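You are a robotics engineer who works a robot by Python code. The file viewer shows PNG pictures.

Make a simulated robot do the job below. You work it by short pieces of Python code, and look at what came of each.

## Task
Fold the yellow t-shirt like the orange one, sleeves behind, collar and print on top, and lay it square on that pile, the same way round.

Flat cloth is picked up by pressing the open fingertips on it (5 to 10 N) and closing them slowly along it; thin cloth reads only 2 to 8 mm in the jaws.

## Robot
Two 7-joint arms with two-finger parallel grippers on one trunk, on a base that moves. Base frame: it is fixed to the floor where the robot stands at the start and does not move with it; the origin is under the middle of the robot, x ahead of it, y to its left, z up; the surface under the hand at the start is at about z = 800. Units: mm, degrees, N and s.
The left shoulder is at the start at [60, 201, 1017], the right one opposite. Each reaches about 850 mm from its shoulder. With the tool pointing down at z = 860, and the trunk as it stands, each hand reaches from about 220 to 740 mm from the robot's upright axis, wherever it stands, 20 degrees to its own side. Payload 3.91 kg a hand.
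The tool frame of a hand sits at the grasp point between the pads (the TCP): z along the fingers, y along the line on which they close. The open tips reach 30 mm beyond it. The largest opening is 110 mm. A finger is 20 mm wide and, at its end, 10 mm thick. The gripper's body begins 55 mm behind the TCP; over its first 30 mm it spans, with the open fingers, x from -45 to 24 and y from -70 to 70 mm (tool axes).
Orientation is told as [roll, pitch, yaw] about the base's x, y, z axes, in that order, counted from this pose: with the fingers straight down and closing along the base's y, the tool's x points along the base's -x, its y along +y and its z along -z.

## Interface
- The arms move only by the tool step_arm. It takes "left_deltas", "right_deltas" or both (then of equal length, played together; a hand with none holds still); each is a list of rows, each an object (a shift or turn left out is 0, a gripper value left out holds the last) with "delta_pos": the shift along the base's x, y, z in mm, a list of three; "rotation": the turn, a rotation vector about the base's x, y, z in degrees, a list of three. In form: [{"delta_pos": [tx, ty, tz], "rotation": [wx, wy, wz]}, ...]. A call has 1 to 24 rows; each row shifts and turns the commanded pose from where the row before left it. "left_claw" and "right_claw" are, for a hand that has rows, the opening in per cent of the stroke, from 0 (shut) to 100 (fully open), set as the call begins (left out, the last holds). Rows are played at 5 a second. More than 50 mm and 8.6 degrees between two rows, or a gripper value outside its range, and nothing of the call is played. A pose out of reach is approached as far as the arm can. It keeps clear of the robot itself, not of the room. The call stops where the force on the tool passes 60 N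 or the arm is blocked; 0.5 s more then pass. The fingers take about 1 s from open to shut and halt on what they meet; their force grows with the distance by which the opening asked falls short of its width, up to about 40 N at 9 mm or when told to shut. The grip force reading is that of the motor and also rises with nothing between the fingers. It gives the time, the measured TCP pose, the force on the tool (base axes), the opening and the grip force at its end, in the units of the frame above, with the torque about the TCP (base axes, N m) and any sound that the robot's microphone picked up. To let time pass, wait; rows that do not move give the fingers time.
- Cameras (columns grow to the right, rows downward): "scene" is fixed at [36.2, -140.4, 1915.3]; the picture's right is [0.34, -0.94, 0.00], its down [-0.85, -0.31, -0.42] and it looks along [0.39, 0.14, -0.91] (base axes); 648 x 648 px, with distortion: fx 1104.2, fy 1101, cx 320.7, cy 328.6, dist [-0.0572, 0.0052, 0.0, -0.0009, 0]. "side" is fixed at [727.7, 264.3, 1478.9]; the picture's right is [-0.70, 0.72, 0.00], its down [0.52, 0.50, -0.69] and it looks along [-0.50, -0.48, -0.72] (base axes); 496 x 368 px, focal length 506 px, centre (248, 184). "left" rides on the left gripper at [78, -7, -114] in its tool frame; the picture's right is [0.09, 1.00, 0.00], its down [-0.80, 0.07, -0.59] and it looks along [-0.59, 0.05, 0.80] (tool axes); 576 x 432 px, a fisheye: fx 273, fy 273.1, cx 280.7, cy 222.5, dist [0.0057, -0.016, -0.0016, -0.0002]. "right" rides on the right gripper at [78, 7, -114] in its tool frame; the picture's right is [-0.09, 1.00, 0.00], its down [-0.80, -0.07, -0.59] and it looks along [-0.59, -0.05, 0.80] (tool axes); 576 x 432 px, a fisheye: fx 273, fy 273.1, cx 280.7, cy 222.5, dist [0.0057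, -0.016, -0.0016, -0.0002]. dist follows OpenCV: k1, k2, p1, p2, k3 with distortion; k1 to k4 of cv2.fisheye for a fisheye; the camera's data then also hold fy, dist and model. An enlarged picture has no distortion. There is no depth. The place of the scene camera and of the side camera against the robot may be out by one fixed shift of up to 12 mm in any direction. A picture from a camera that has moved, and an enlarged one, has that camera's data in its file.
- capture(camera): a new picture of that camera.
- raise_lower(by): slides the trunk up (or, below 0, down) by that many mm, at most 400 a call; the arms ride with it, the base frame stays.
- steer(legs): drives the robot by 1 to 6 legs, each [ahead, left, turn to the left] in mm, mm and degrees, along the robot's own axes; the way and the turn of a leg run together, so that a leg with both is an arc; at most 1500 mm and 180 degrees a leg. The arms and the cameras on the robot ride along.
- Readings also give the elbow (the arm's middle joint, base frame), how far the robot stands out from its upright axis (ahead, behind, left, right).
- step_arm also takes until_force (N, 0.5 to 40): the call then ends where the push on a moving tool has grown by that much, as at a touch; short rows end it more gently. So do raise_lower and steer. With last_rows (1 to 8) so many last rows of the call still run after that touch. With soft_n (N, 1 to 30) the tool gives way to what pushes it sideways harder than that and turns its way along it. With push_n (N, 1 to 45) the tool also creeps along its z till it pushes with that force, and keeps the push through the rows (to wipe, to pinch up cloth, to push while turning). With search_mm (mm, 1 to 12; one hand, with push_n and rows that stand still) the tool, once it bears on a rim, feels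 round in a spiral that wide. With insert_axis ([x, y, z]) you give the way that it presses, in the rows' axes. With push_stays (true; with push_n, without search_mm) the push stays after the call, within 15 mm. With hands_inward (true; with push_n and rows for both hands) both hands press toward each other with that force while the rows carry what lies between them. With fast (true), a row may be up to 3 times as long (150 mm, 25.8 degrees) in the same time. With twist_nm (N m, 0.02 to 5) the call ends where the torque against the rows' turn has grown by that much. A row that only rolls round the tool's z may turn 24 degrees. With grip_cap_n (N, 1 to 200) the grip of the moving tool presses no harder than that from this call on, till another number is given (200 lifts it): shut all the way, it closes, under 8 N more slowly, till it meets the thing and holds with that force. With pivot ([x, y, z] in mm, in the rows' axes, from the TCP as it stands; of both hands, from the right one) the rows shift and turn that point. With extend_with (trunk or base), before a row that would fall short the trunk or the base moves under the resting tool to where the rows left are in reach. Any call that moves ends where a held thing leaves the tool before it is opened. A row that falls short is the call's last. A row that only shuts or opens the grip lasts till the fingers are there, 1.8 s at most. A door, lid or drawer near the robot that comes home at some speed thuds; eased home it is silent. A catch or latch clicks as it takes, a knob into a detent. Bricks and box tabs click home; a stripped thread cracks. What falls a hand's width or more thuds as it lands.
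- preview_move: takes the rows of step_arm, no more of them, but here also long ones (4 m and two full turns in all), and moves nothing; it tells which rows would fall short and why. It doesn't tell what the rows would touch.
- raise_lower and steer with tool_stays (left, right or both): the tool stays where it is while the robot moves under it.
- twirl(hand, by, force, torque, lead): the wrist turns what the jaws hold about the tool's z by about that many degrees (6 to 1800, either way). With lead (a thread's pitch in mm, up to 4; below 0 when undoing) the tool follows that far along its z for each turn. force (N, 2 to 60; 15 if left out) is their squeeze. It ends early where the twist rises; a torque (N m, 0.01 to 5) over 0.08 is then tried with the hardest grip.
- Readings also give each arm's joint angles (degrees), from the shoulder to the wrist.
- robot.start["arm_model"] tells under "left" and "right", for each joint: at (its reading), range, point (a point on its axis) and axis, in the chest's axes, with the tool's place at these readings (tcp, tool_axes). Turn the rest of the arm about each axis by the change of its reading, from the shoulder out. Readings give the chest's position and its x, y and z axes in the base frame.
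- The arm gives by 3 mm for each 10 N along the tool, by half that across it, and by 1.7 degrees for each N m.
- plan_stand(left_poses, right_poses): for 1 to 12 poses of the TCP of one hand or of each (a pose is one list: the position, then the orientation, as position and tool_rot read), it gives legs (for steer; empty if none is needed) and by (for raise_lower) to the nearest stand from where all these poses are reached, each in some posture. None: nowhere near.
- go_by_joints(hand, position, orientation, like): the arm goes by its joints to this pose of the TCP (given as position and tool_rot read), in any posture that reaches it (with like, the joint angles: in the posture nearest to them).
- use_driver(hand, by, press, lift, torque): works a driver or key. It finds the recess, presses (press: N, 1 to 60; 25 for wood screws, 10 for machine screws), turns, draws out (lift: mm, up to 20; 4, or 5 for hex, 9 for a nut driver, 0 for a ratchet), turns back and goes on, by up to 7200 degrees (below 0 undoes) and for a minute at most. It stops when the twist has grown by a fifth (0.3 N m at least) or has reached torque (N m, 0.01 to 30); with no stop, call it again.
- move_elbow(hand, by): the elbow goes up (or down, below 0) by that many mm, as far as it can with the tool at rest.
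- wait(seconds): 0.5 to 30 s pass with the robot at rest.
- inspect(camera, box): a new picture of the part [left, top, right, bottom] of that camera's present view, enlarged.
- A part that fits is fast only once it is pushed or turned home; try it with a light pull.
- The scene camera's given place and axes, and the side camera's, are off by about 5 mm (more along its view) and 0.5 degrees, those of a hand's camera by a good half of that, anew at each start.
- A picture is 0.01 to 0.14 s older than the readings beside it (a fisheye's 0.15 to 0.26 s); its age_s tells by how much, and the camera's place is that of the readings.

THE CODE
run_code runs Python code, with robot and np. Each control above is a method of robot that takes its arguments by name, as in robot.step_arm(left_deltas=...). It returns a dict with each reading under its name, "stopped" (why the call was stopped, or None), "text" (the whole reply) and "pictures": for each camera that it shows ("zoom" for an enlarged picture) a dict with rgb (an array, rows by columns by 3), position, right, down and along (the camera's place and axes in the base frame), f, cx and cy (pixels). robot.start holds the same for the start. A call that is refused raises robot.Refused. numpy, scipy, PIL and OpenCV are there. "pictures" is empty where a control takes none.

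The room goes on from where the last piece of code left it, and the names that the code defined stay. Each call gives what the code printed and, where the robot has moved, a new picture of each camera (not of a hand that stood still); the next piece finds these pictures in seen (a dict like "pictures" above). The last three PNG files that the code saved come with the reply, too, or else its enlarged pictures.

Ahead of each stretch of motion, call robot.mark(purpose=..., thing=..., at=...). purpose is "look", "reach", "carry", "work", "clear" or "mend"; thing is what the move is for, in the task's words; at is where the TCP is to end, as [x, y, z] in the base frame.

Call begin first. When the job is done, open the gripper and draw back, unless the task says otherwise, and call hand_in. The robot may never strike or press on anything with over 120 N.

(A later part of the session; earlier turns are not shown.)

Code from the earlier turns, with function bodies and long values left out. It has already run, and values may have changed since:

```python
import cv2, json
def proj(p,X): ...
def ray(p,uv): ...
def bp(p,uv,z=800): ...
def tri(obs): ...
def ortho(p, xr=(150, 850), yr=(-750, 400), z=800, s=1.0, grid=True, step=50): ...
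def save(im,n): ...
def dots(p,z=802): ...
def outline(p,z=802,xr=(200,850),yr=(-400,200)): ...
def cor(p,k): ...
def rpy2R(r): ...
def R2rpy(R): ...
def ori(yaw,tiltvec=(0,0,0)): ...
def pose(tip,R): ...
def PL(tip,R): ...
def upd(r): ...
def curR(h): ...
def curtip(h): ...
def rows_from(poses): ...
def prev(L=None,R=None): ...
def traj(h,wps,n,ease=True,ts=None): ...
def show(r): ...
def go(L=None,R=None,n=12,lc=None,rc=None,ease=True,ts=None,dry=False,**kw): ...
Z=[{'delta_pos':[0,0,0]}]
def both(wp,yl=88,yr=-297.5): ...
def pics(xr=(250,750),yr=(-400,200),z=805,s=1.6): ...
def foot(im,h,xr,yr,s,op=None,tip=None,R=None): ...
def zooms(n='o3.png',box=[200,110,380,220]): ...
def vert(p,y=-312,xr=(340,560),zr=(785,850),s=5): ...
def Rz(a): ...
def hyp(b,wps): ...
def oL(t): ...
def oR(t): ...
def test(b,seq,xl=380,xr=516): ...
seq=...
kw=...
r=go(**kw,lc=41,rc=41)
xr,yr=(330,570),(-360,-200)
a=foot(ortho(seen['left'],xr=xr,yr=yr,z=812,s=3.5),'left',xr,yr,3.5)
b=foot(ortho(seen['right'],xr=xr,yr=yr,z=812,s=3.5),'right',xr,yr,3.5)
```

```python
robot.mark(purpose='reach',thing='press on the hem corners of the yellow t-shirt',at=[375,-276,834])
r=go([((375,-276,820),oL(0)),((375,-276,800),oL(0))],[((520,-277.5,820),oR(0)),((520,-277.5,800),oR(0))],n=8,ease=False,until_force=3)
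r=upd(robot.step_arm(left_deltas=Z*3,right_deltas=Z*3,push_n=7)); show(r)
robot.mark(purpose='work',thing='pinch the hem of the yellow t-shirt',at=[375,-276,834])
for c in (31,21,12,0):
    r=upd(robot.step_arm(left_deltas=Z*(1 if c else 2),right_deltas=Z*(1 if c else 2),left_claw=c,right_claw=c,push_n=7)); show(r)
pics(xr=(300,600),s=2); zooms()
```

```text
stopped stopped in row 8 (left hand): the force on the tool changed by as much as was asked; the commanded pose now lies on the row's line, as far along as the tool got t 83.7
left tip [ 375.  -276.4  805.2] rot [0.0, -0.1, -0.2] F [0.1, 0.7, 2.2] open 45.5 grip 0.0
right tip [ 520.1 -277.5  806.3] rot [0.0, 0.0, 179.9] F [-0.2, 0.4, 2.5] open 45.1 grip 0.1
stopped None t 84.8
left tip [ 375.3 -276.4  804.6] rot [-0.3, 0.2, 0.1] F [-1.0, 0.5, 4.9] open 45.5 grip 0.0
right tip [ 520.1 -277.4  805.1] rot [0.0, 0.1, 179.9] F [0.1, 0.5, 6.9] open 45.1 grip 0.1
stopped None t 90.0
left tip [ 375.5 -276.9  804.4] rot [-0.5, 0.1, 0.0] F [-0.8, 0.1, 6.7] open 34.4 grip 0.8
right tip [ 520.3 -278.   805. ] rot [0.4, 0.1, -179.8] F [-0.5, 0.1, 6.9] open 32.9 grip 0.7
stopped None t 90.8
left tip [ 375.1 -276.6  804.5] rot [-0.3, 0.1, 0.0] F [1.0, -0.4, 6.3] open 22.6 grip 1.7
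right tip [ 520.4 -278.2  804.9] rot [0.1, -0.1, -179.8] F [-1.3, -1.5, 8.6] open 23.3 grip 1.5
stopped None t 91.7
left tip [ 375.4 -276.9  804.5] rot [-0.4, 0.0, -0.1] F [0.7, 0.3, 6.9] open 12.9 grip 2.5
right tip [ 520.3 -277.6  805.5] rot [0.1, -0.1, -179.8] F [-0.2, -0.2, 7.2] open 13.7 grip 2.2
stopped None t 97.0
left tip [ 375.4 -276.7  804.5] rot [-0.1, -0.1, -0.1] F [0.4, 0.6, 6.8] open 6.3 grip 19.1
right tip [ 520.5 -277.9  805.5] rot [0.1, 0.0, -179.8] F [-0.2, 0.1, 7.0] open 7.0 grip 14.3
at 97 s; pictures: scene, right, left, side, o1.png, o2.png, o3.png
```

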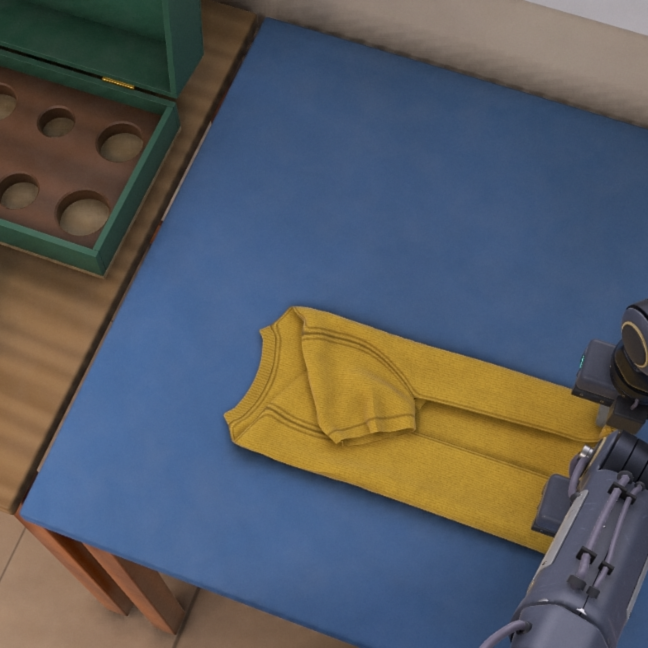

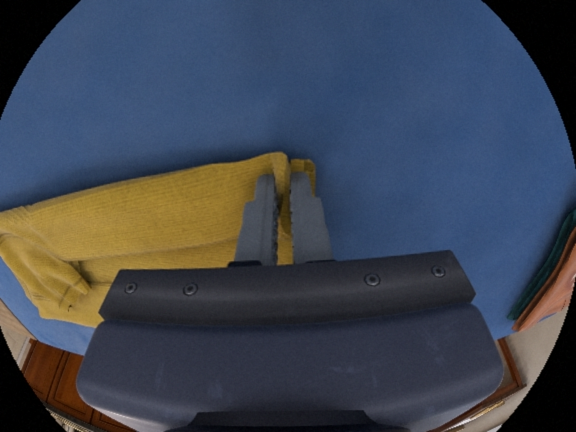

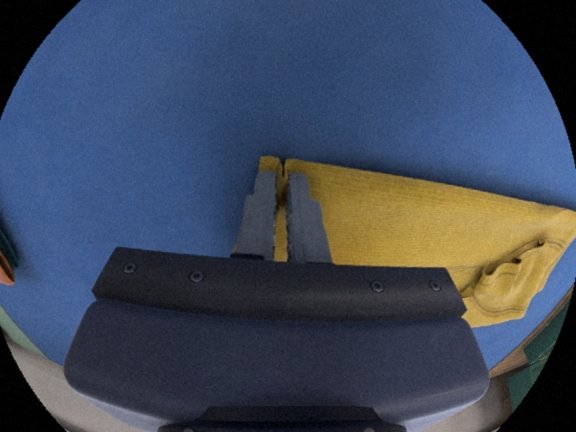

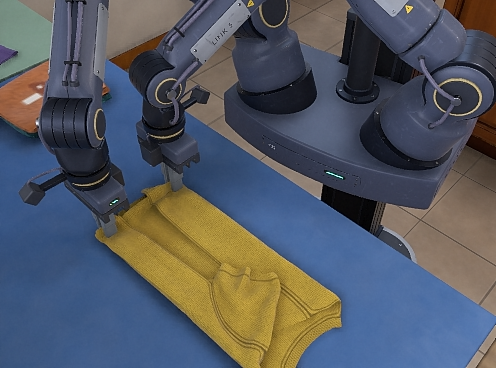

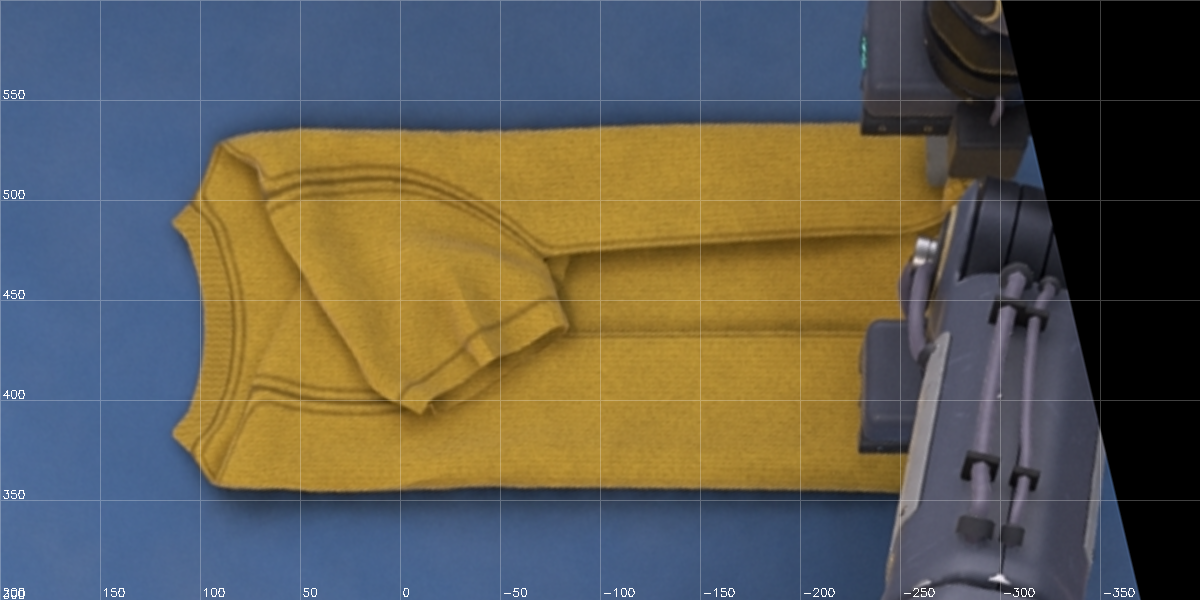

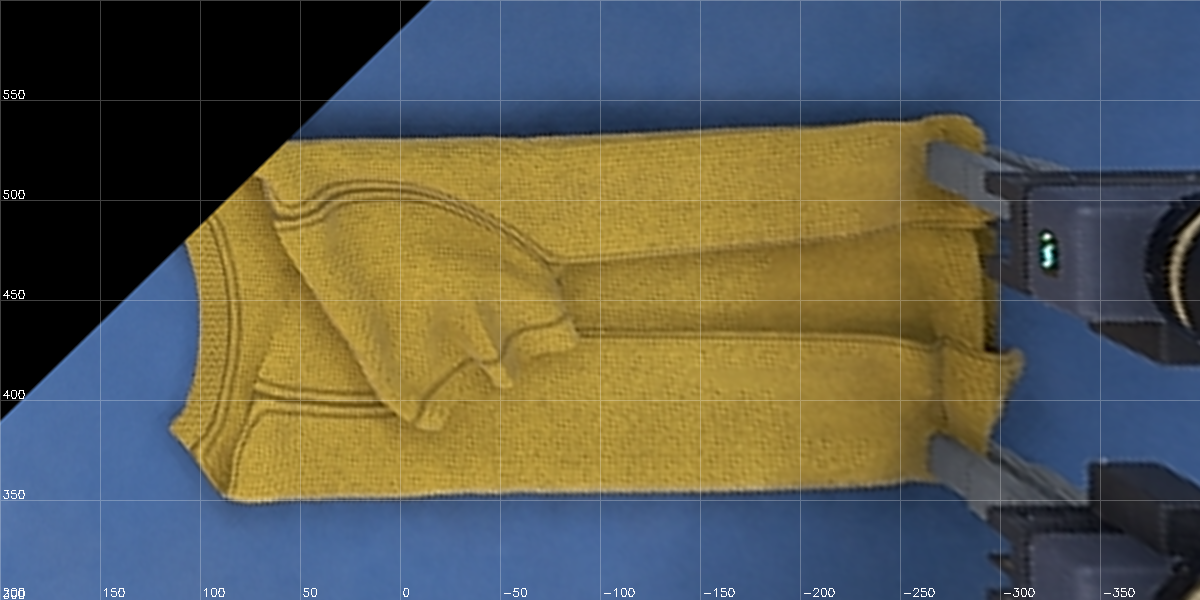

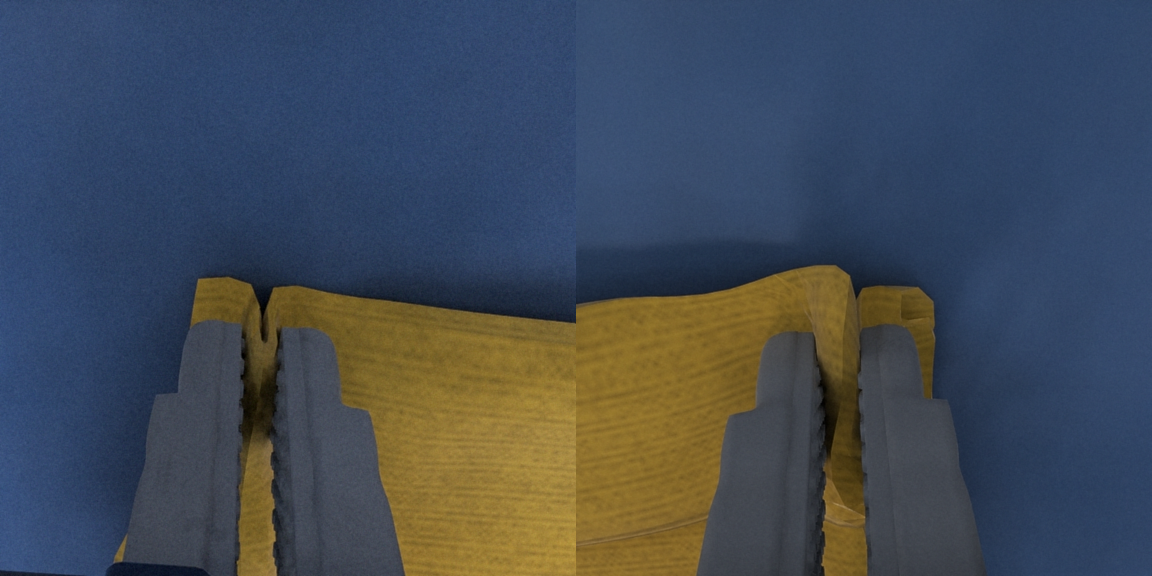

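```python
print(curtip('left'),curtip('right'))
ang=[22,55,90,122,150,170]; rad=[169,163,157,152,149,147]; tl=[2,8,18,29,38,43]
def arc(x0,x1,o): return [((x0+(x1-x0)*a/170,-101-r_*np.cos(np.radians(a)),805+r_*np.sin(np.radians(a))),o(t)) for a,r_,t in zip(ang,rad,tl)]
L=arc(375.4,373,oL); R=arc(520.5,517,oR); ts=np.array(ang)/170
print([np.round(p) for p,_ in L])
rowsL=traj('left',L,24,True,ts); rowsR=traj('right',R,24,True,ts)
pv=robot.preview_move(left_deltas=rowsL,right_deltas=rowsR)['text']; print(pv)
if 'every row is in reach' in pv:
    robot.mark(purpose='work',thing='fold the yellow t-shirt in half, hem to shoulders',at=[373,64,852])
    r=go(L,R,n=24,ts=ts)
    pics(xr=(300,600),s=2); zooms(box=[150,80,480,280])
```

```text
[ 375.35226831 -276.65245116  804.50009139] [ 520.50018277 -277.85235953  805.50004569]
[array([ 375., -258.,  868.]), array([ 375., -194.,  939.]), array([ 374., -101.,  962.]), array([374., -20., 934.]), array([373.,  28., 880.]), array([373.,  44., 831.])]
every row is in reach
stopped None t 102.3
left tip [372.9  45.2 827.3] rot [42.8, 0.1, 0.4] F [0.5, 0.2, 0.4] open 5.9 grip 18.1
right tip [516.4  44.8 828.4] rot [-43.2, 0.0, -180.0] F [-0.5, -0.1, 0.4] open 6.7 grip 10.9
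at 102 s; pictures: scene, right, left, side, o1.png, o2.png, o3.png
```

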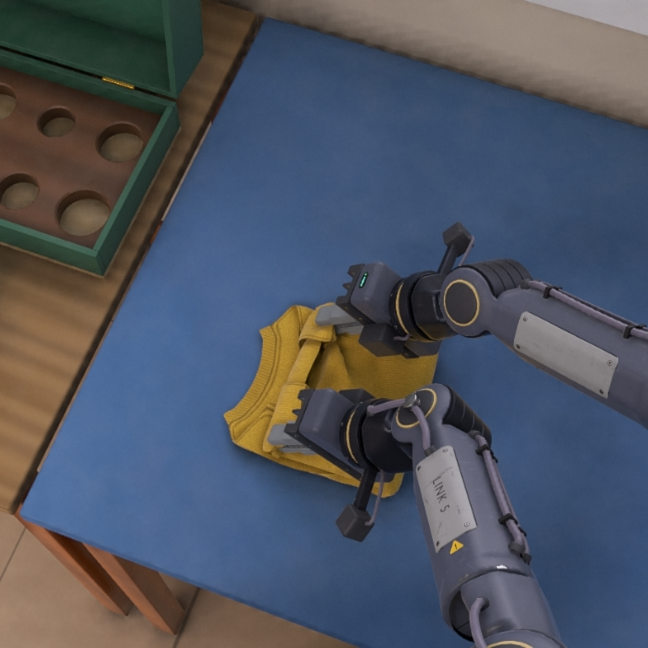

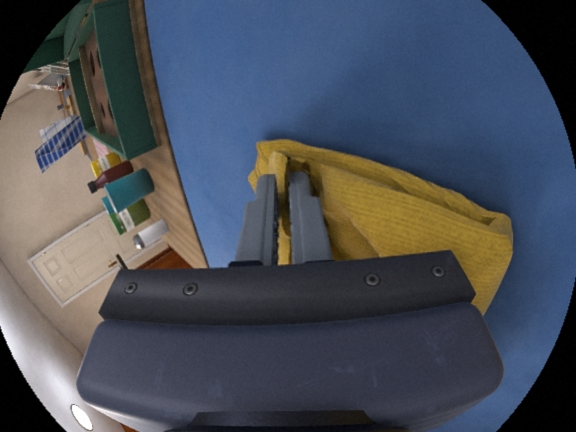

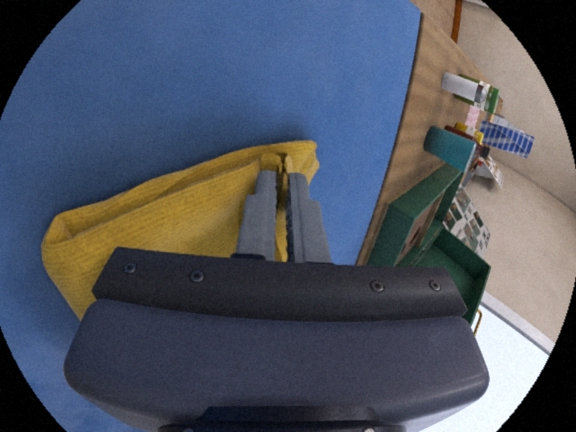

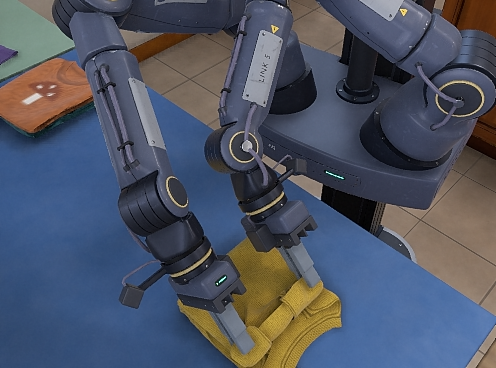

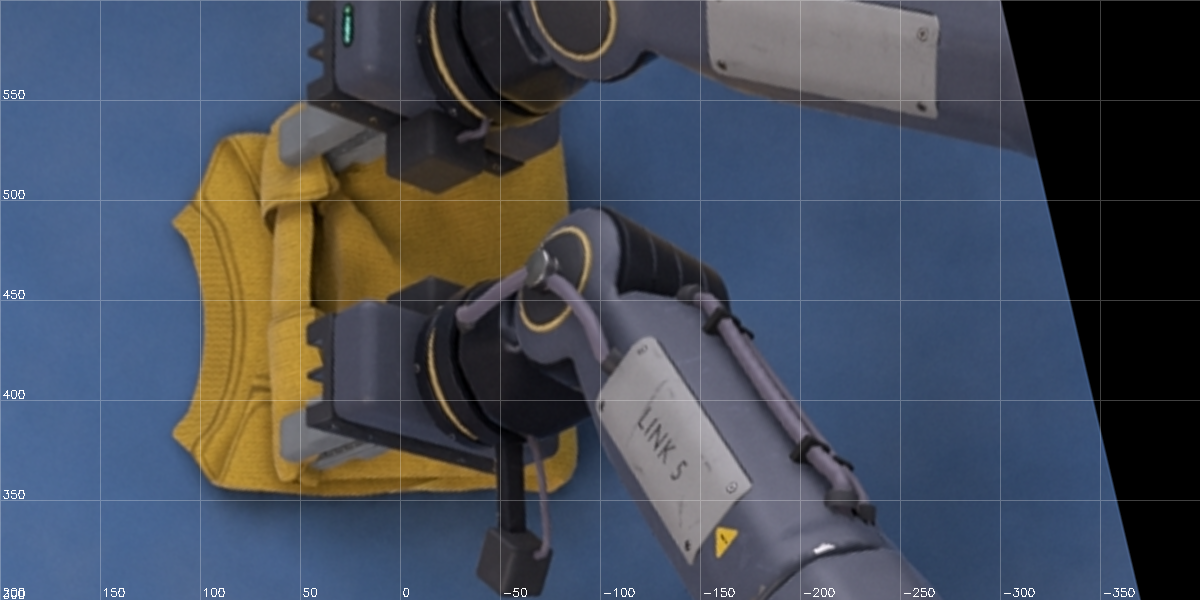

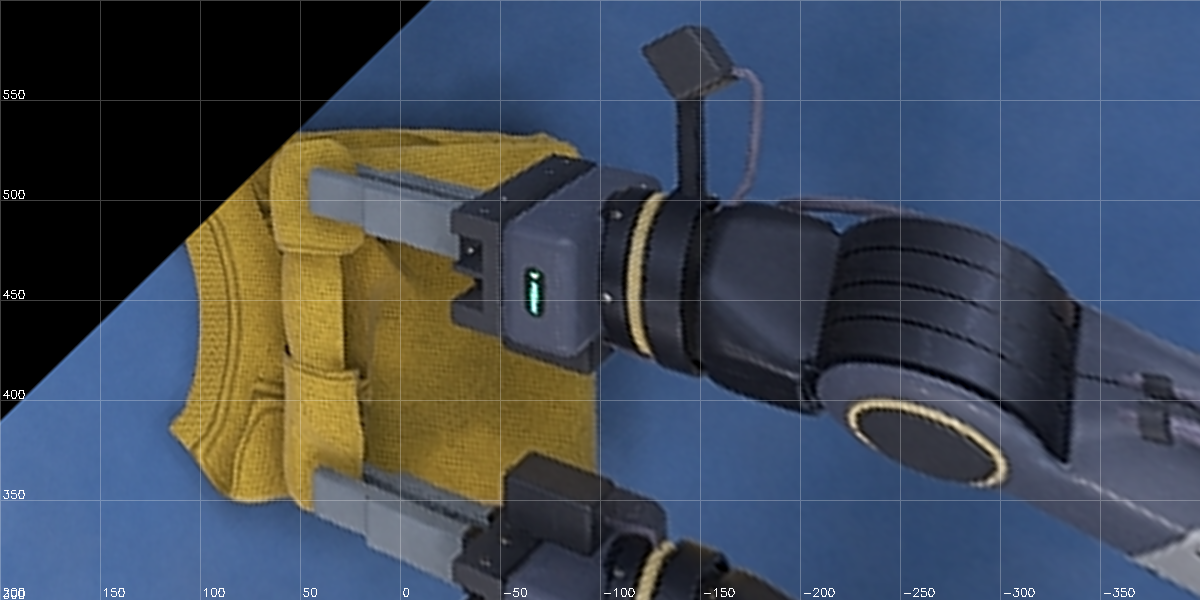

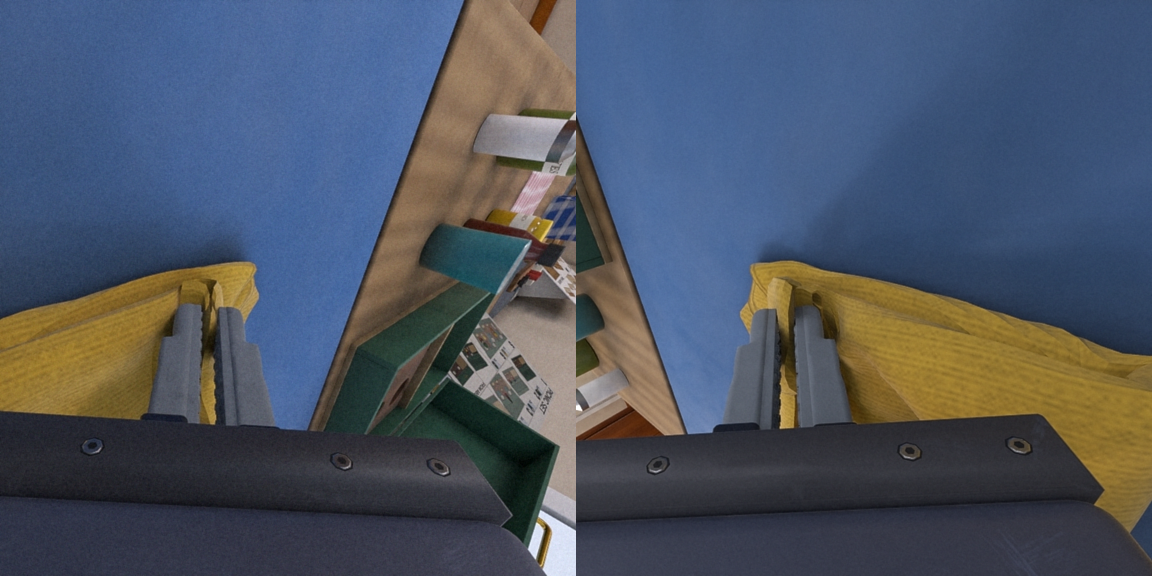

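```python
def two(seq,xl=373,xr=517): return [((xl,y,z),oL(t)) for y,z,t in seq],[((xr,y,z),oR(t)) for y,z,t in seq]
up=[(22,885,36),(-45,945,20),(-135,955,4)]
for T in (10,15,20,25,30):
    dn=[(-75,952,-2),(-18,922,-.45*T),(20,875,-.8*T),(35,829,-T),(45,890,-T*.6)]
    print(T,end=' '); prev(*two(up+dn))
```

```text
10 every row is in reach
15 every row is in reach
20 every row is in reach
25 right hand would fall short: row 7 (row 7: joint 4 at its end (1 is at the shoulder); short by 13.0 mm and 1.0 degrees; no clear posture reaches the last pose from here; it does with the base 100.0 mm ahead and 0.0 to the left; it does with the tool turned by [11.0, -10.0, 3.0] degrees about the base axes; with extend_with the robot looks for a place from which the rows are in reach)
30 right hand would fall short: row 7, 8 (row 7: joint 4 at its end (1 is at the shoulder); short by 41.0 mm and 5.0 degrees; no clear posture reaches the last pose from here; it does with the base 71.0 mm ahead and 71.0 to the left; it does with the tool turned by [30.0, 0.0, 0.0] degrees about the base axes; with extend_with the robot looks for a place from which the rows are in reach)
at 102 s; pictures: scene, side
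```

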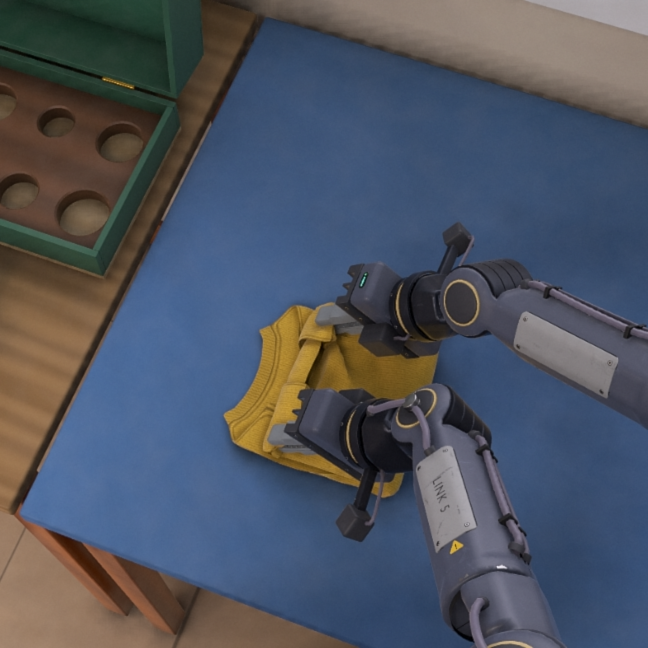

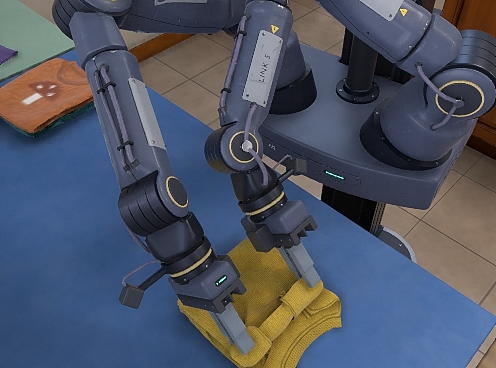

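```python
robot.mark(purpose='mend',thing='raise the hem of the yellow t-shirt to unroll the fold',at=[373,-137,985])
r=go(*two(up,374,519),n=14)
pics(xr=(300,600),s=2)
```

```text
stopped None t 105.6
left tip [ 374.  -135.4  955.6] rot [4.3, -0.3, 0.1] F [0.8, 0.6, 0.1] open 5.2 grip 40.1
right tip [ 519.6 -135.2  954.8] rot [-3.9, -0.2, -179.9] F [-0.7, 0.3, -0.5] open 6.3 grip 10.0
at 106 s; pictures: scene, right, left, side, o1.png, o2.png
```

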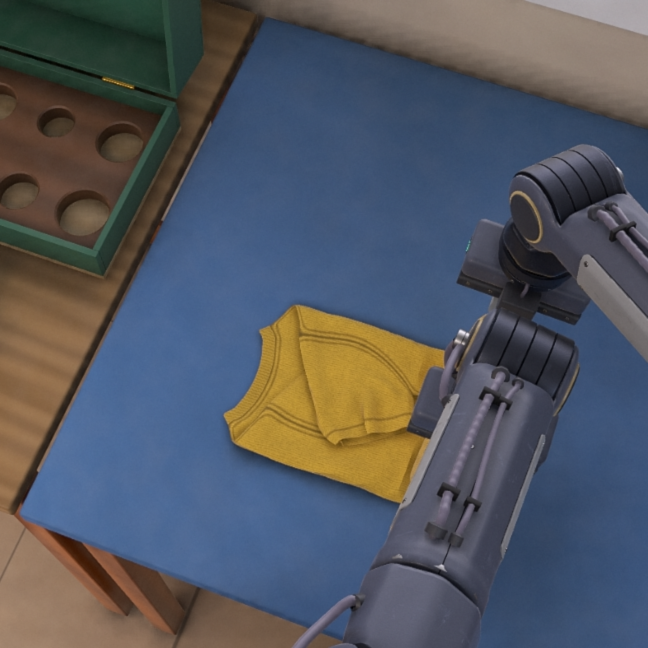

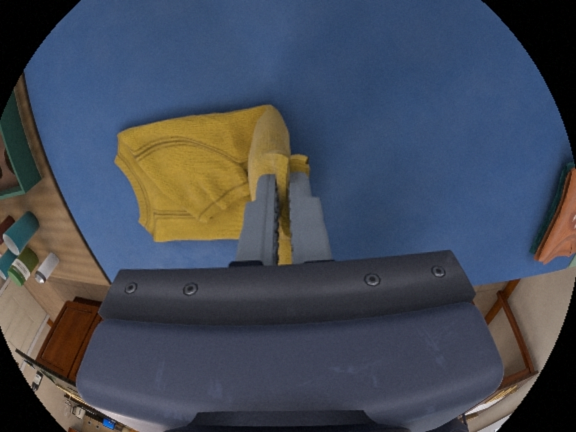

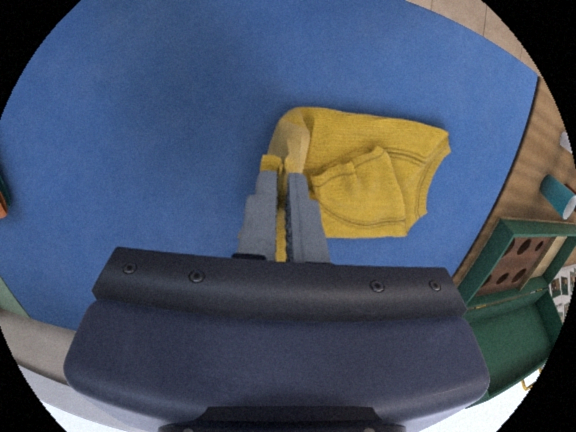

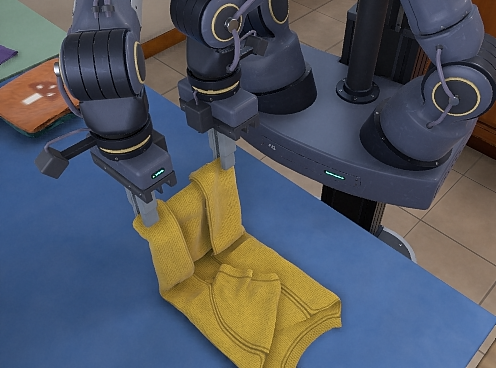

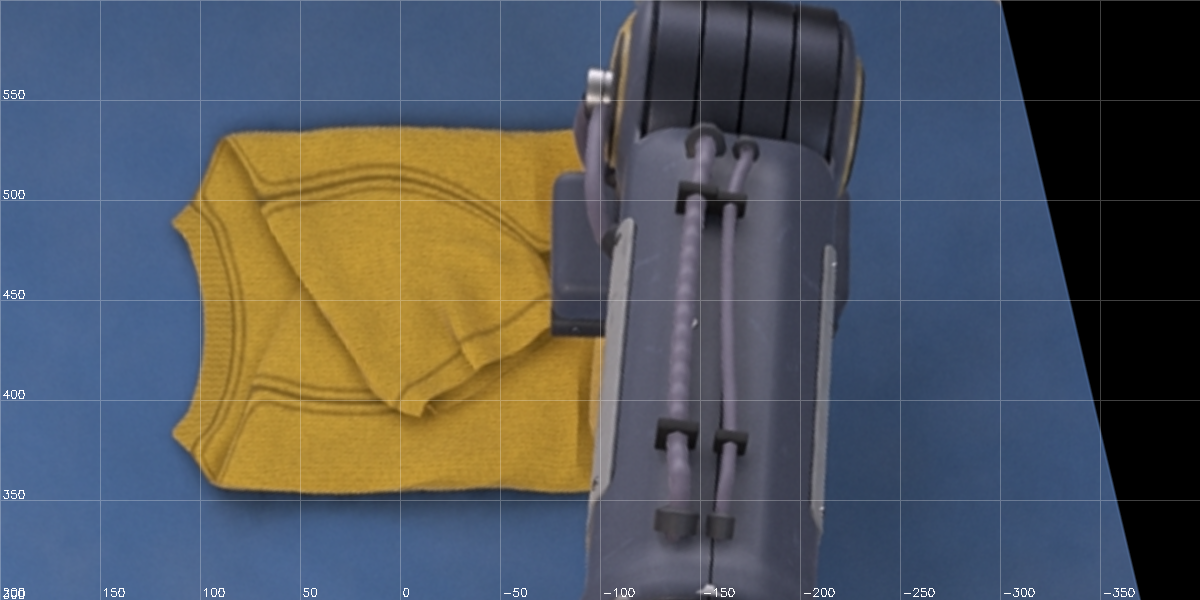

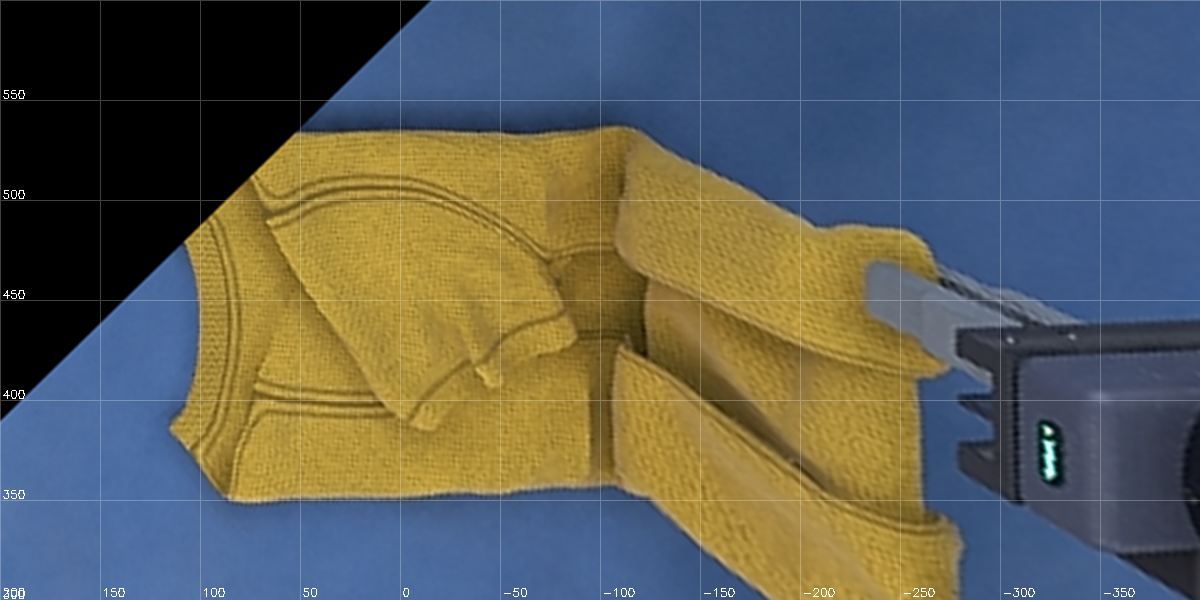

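```python
robot.mark(purpose='work',thing='fold the yellow t-shirt in half, hem to shoulders',at=[373,45,857])
dn=[(-78,950,-2),(-22,921,-9),(18,874,-15),(36,829,-19)]
r=go(*two(dn,372.5,517),n=17)
pics(xr=(300,600),s=2); zooms(box=[150,80,480,280])
```

```text
stopped None t 110.3
left tip [373.   36.  828.2] rot [-19.0, 0.0, -0.2] F [0.4, 0.3, 0.4] open 5.2 grip 40.2
right tip [516.4  35.2 828.2] rot [18.8, 0.5, 179.8] F [0.2, 0.3, 0.7] open 5.9 grip 9.5
at 110 s; pictures: scene, right, left, side, o1.png, o2.png, o3.png
```

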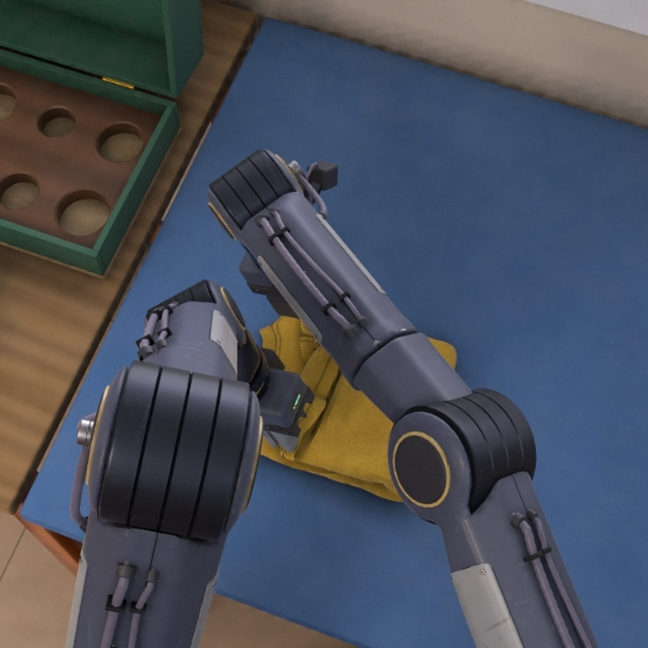

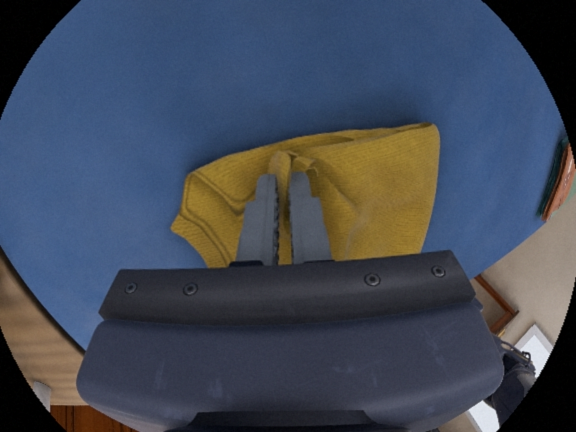

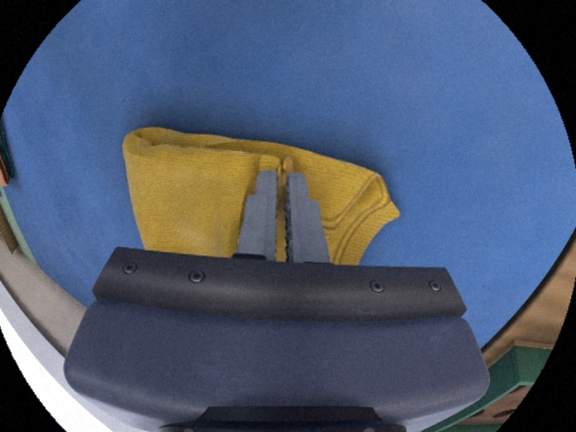

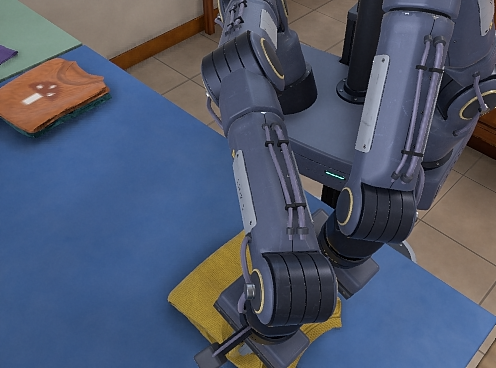

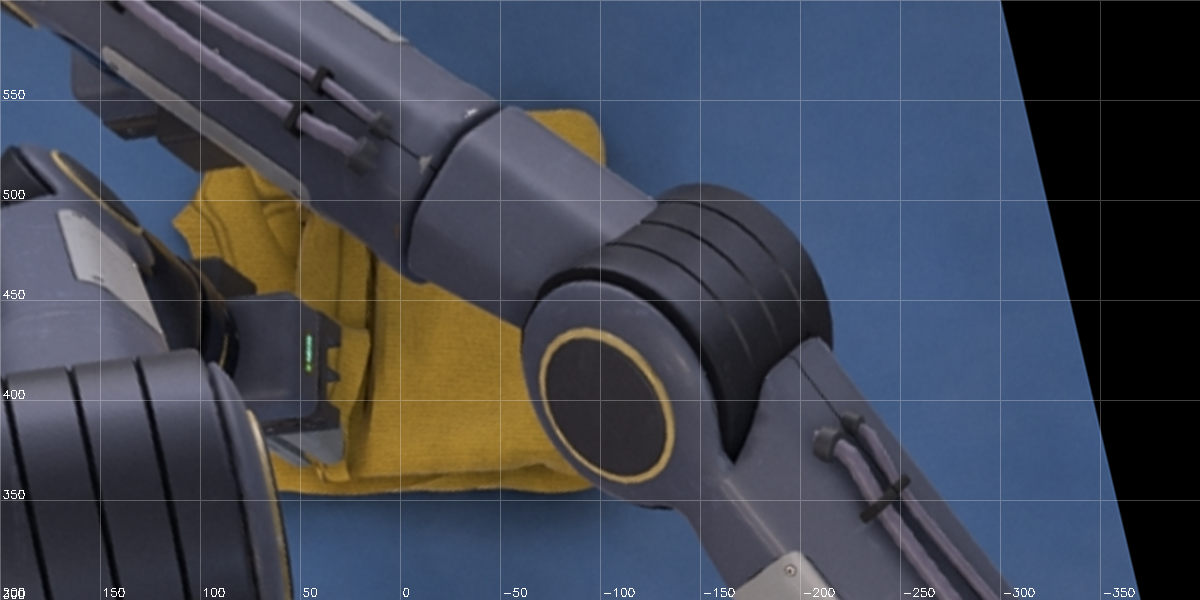

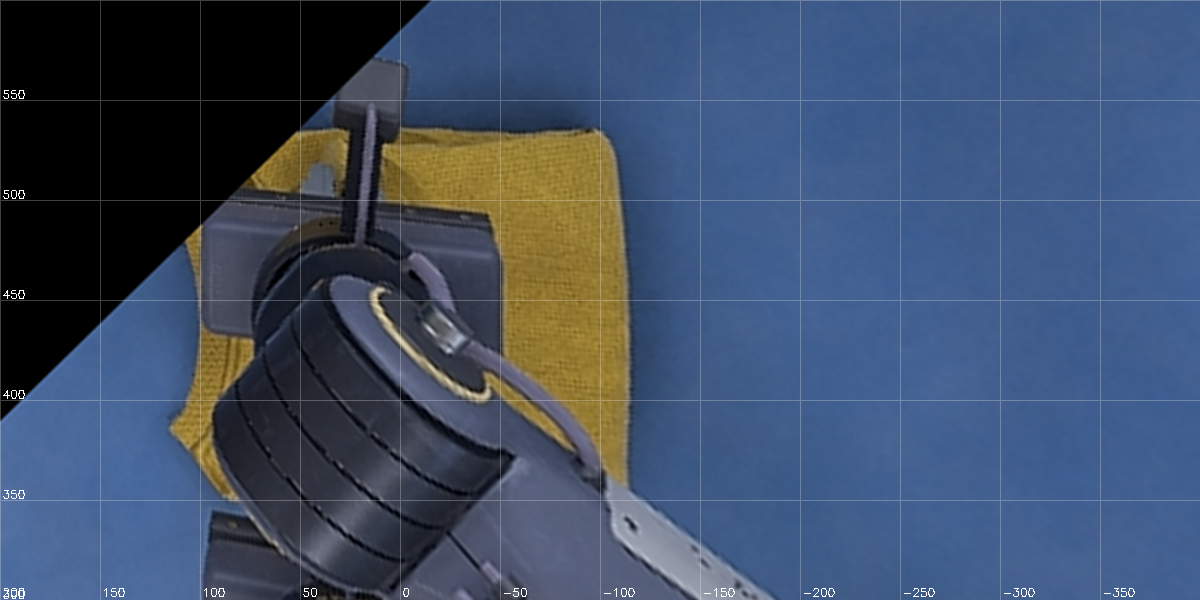

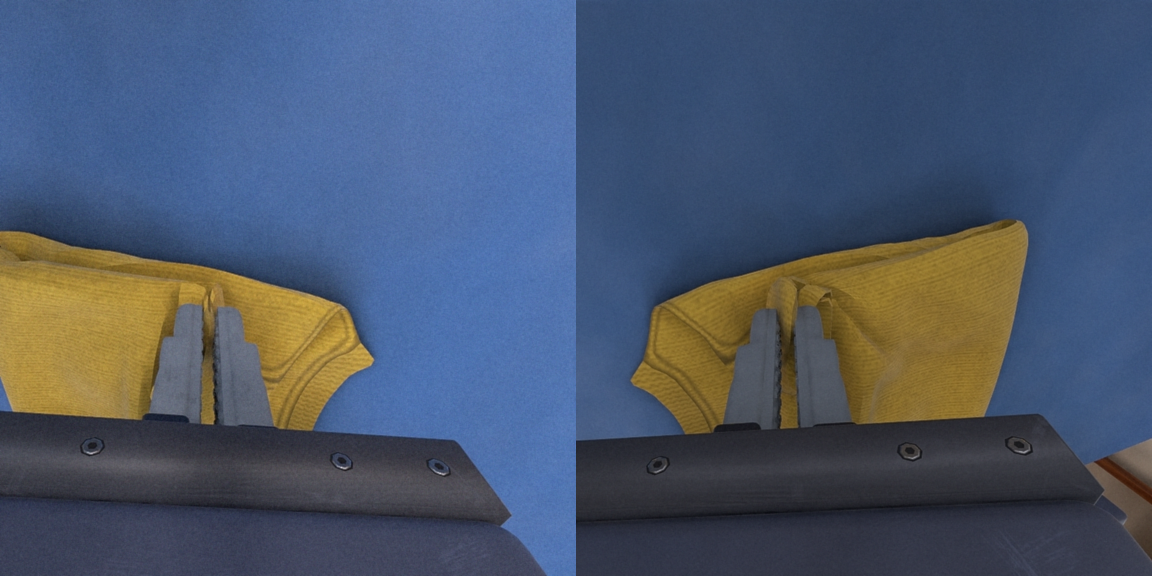

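```python
robot.mark(purpose='clear',thing='yellow t-shirt',at=[373,20,930])
r=go(*two([(38,831,-18)],372.5,517),n=3,lc=27,rc=27,ease=False)
r=go(*two([(47,862,-13),(25,900,0)],372.5,517),n=7)
pics(xr=(300,600),s=2); zooms(box=[130,60,480,280])
```

```text
stopped None t 111.4
left tip [372.2  38.  831.3] rot [-18.2, 0.2, 0.2] F [0.5, 0.2, -0.1] open 30.0 grip 0.1
right tip [517.2  38.8 831.1] rot [18.5, -0.3, -179.7] F [0.0, 0.1, 0.3] open 30.0 grip 0.0
stopped None t 113.2
left tip [372.3  25.1 900.5] rot [0.3, -0.3, -0.2] F [0.5, 0.3, 0.1] open 30.0 grip 0.1
right tip [517.   24.3 900.3] rot [-0.2, 0.1, 179.9] F [-0.2, 0.4, -0.2] open 30.0 grip 0.1
at 113 s; pictures: scene, right, left, side, o1.png, o2.png, o3.png
```

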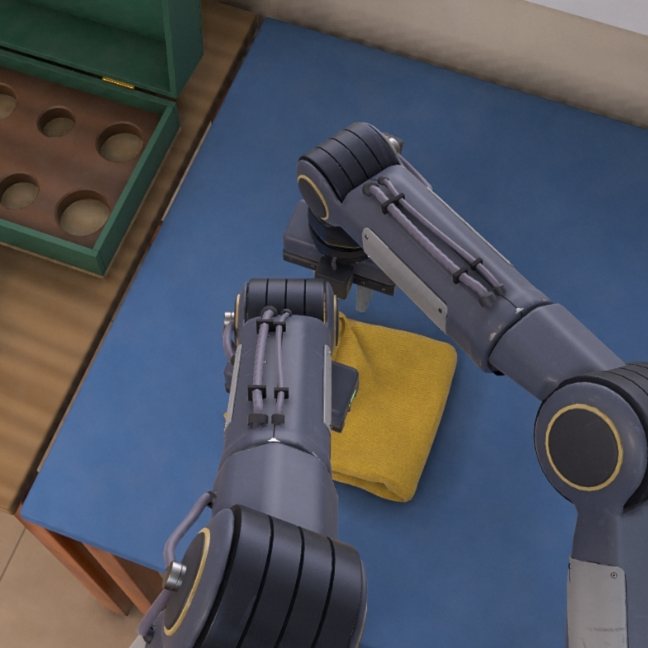

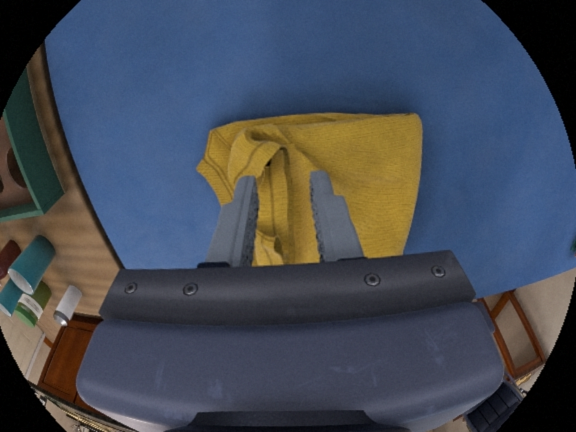

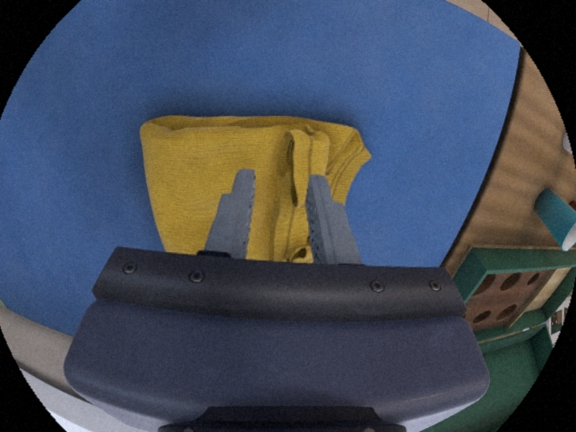

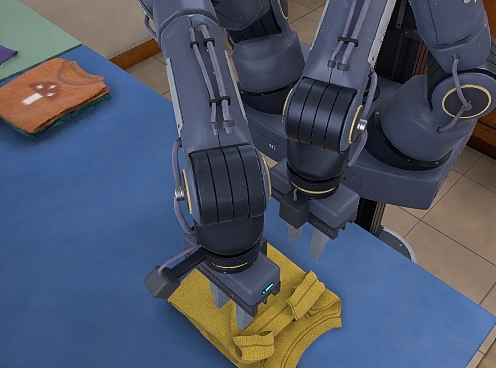

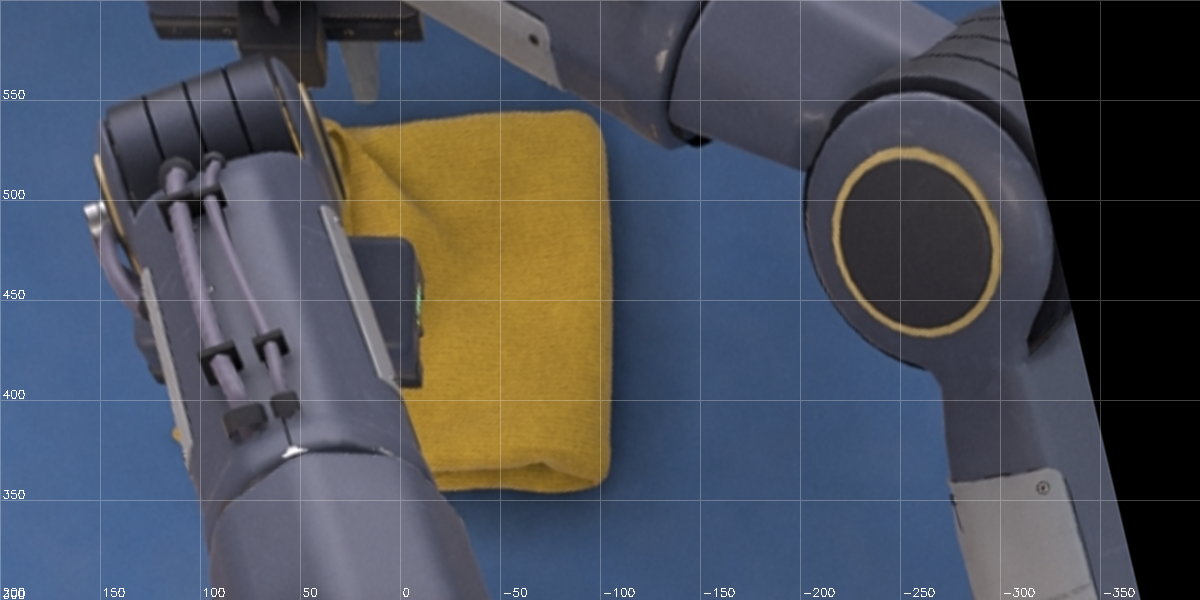

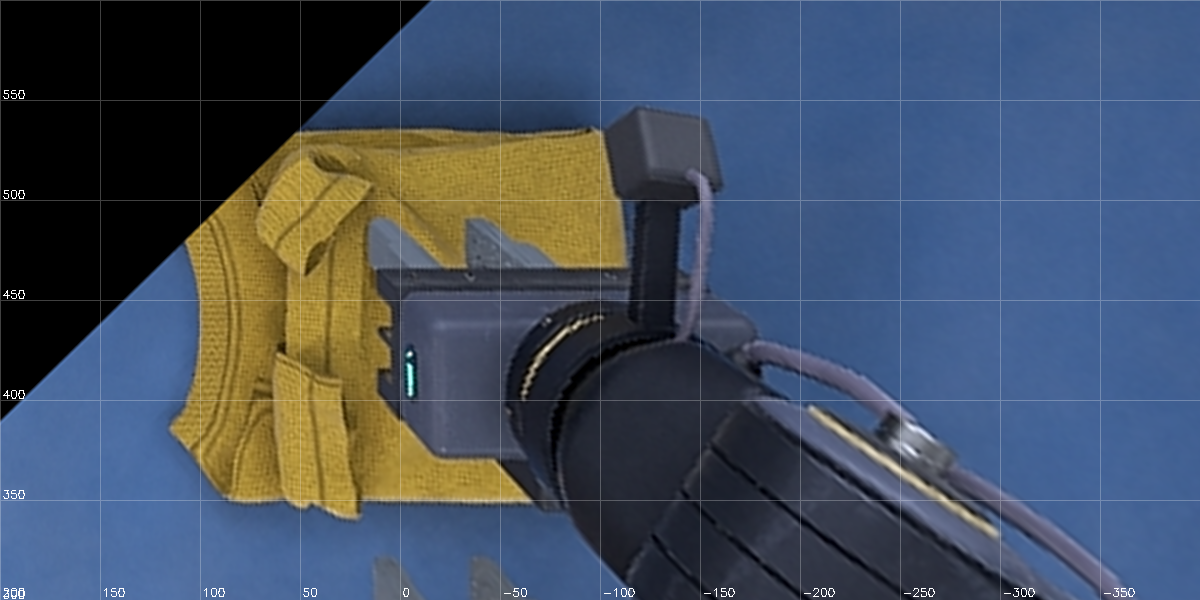

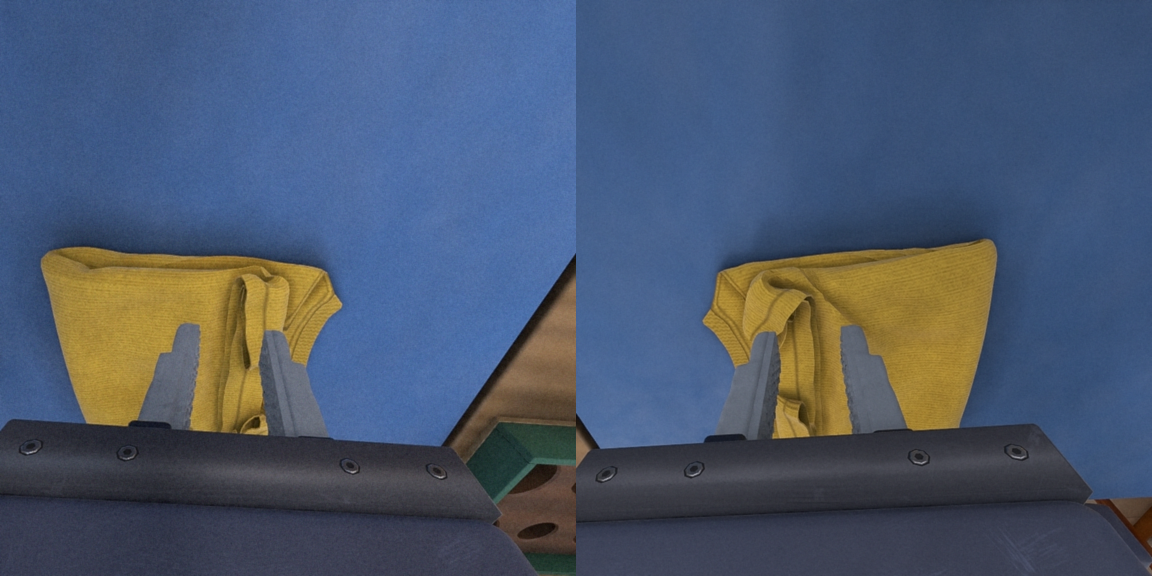

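```python
Za=cor(robot.inspect(camera='side',box=[215,260,355,368])['pictures']['zoom'],'side')
save(cv2.resize(Za['rgb'],None,fx=2,fy=2),'o1.png')
Zl=robot.inspect(camera='left',box=[230,105,390,265])['pictures']['zoom']; Zq=robot.inspect(camera='right',box=[185,105,345,265])['pictures']['zoom']
save(np.hstack([Zl['rgb'],Zq['rgb']]),'o2.png')
```

```text
at 113 s; pictures: o1.png, o2.png
```

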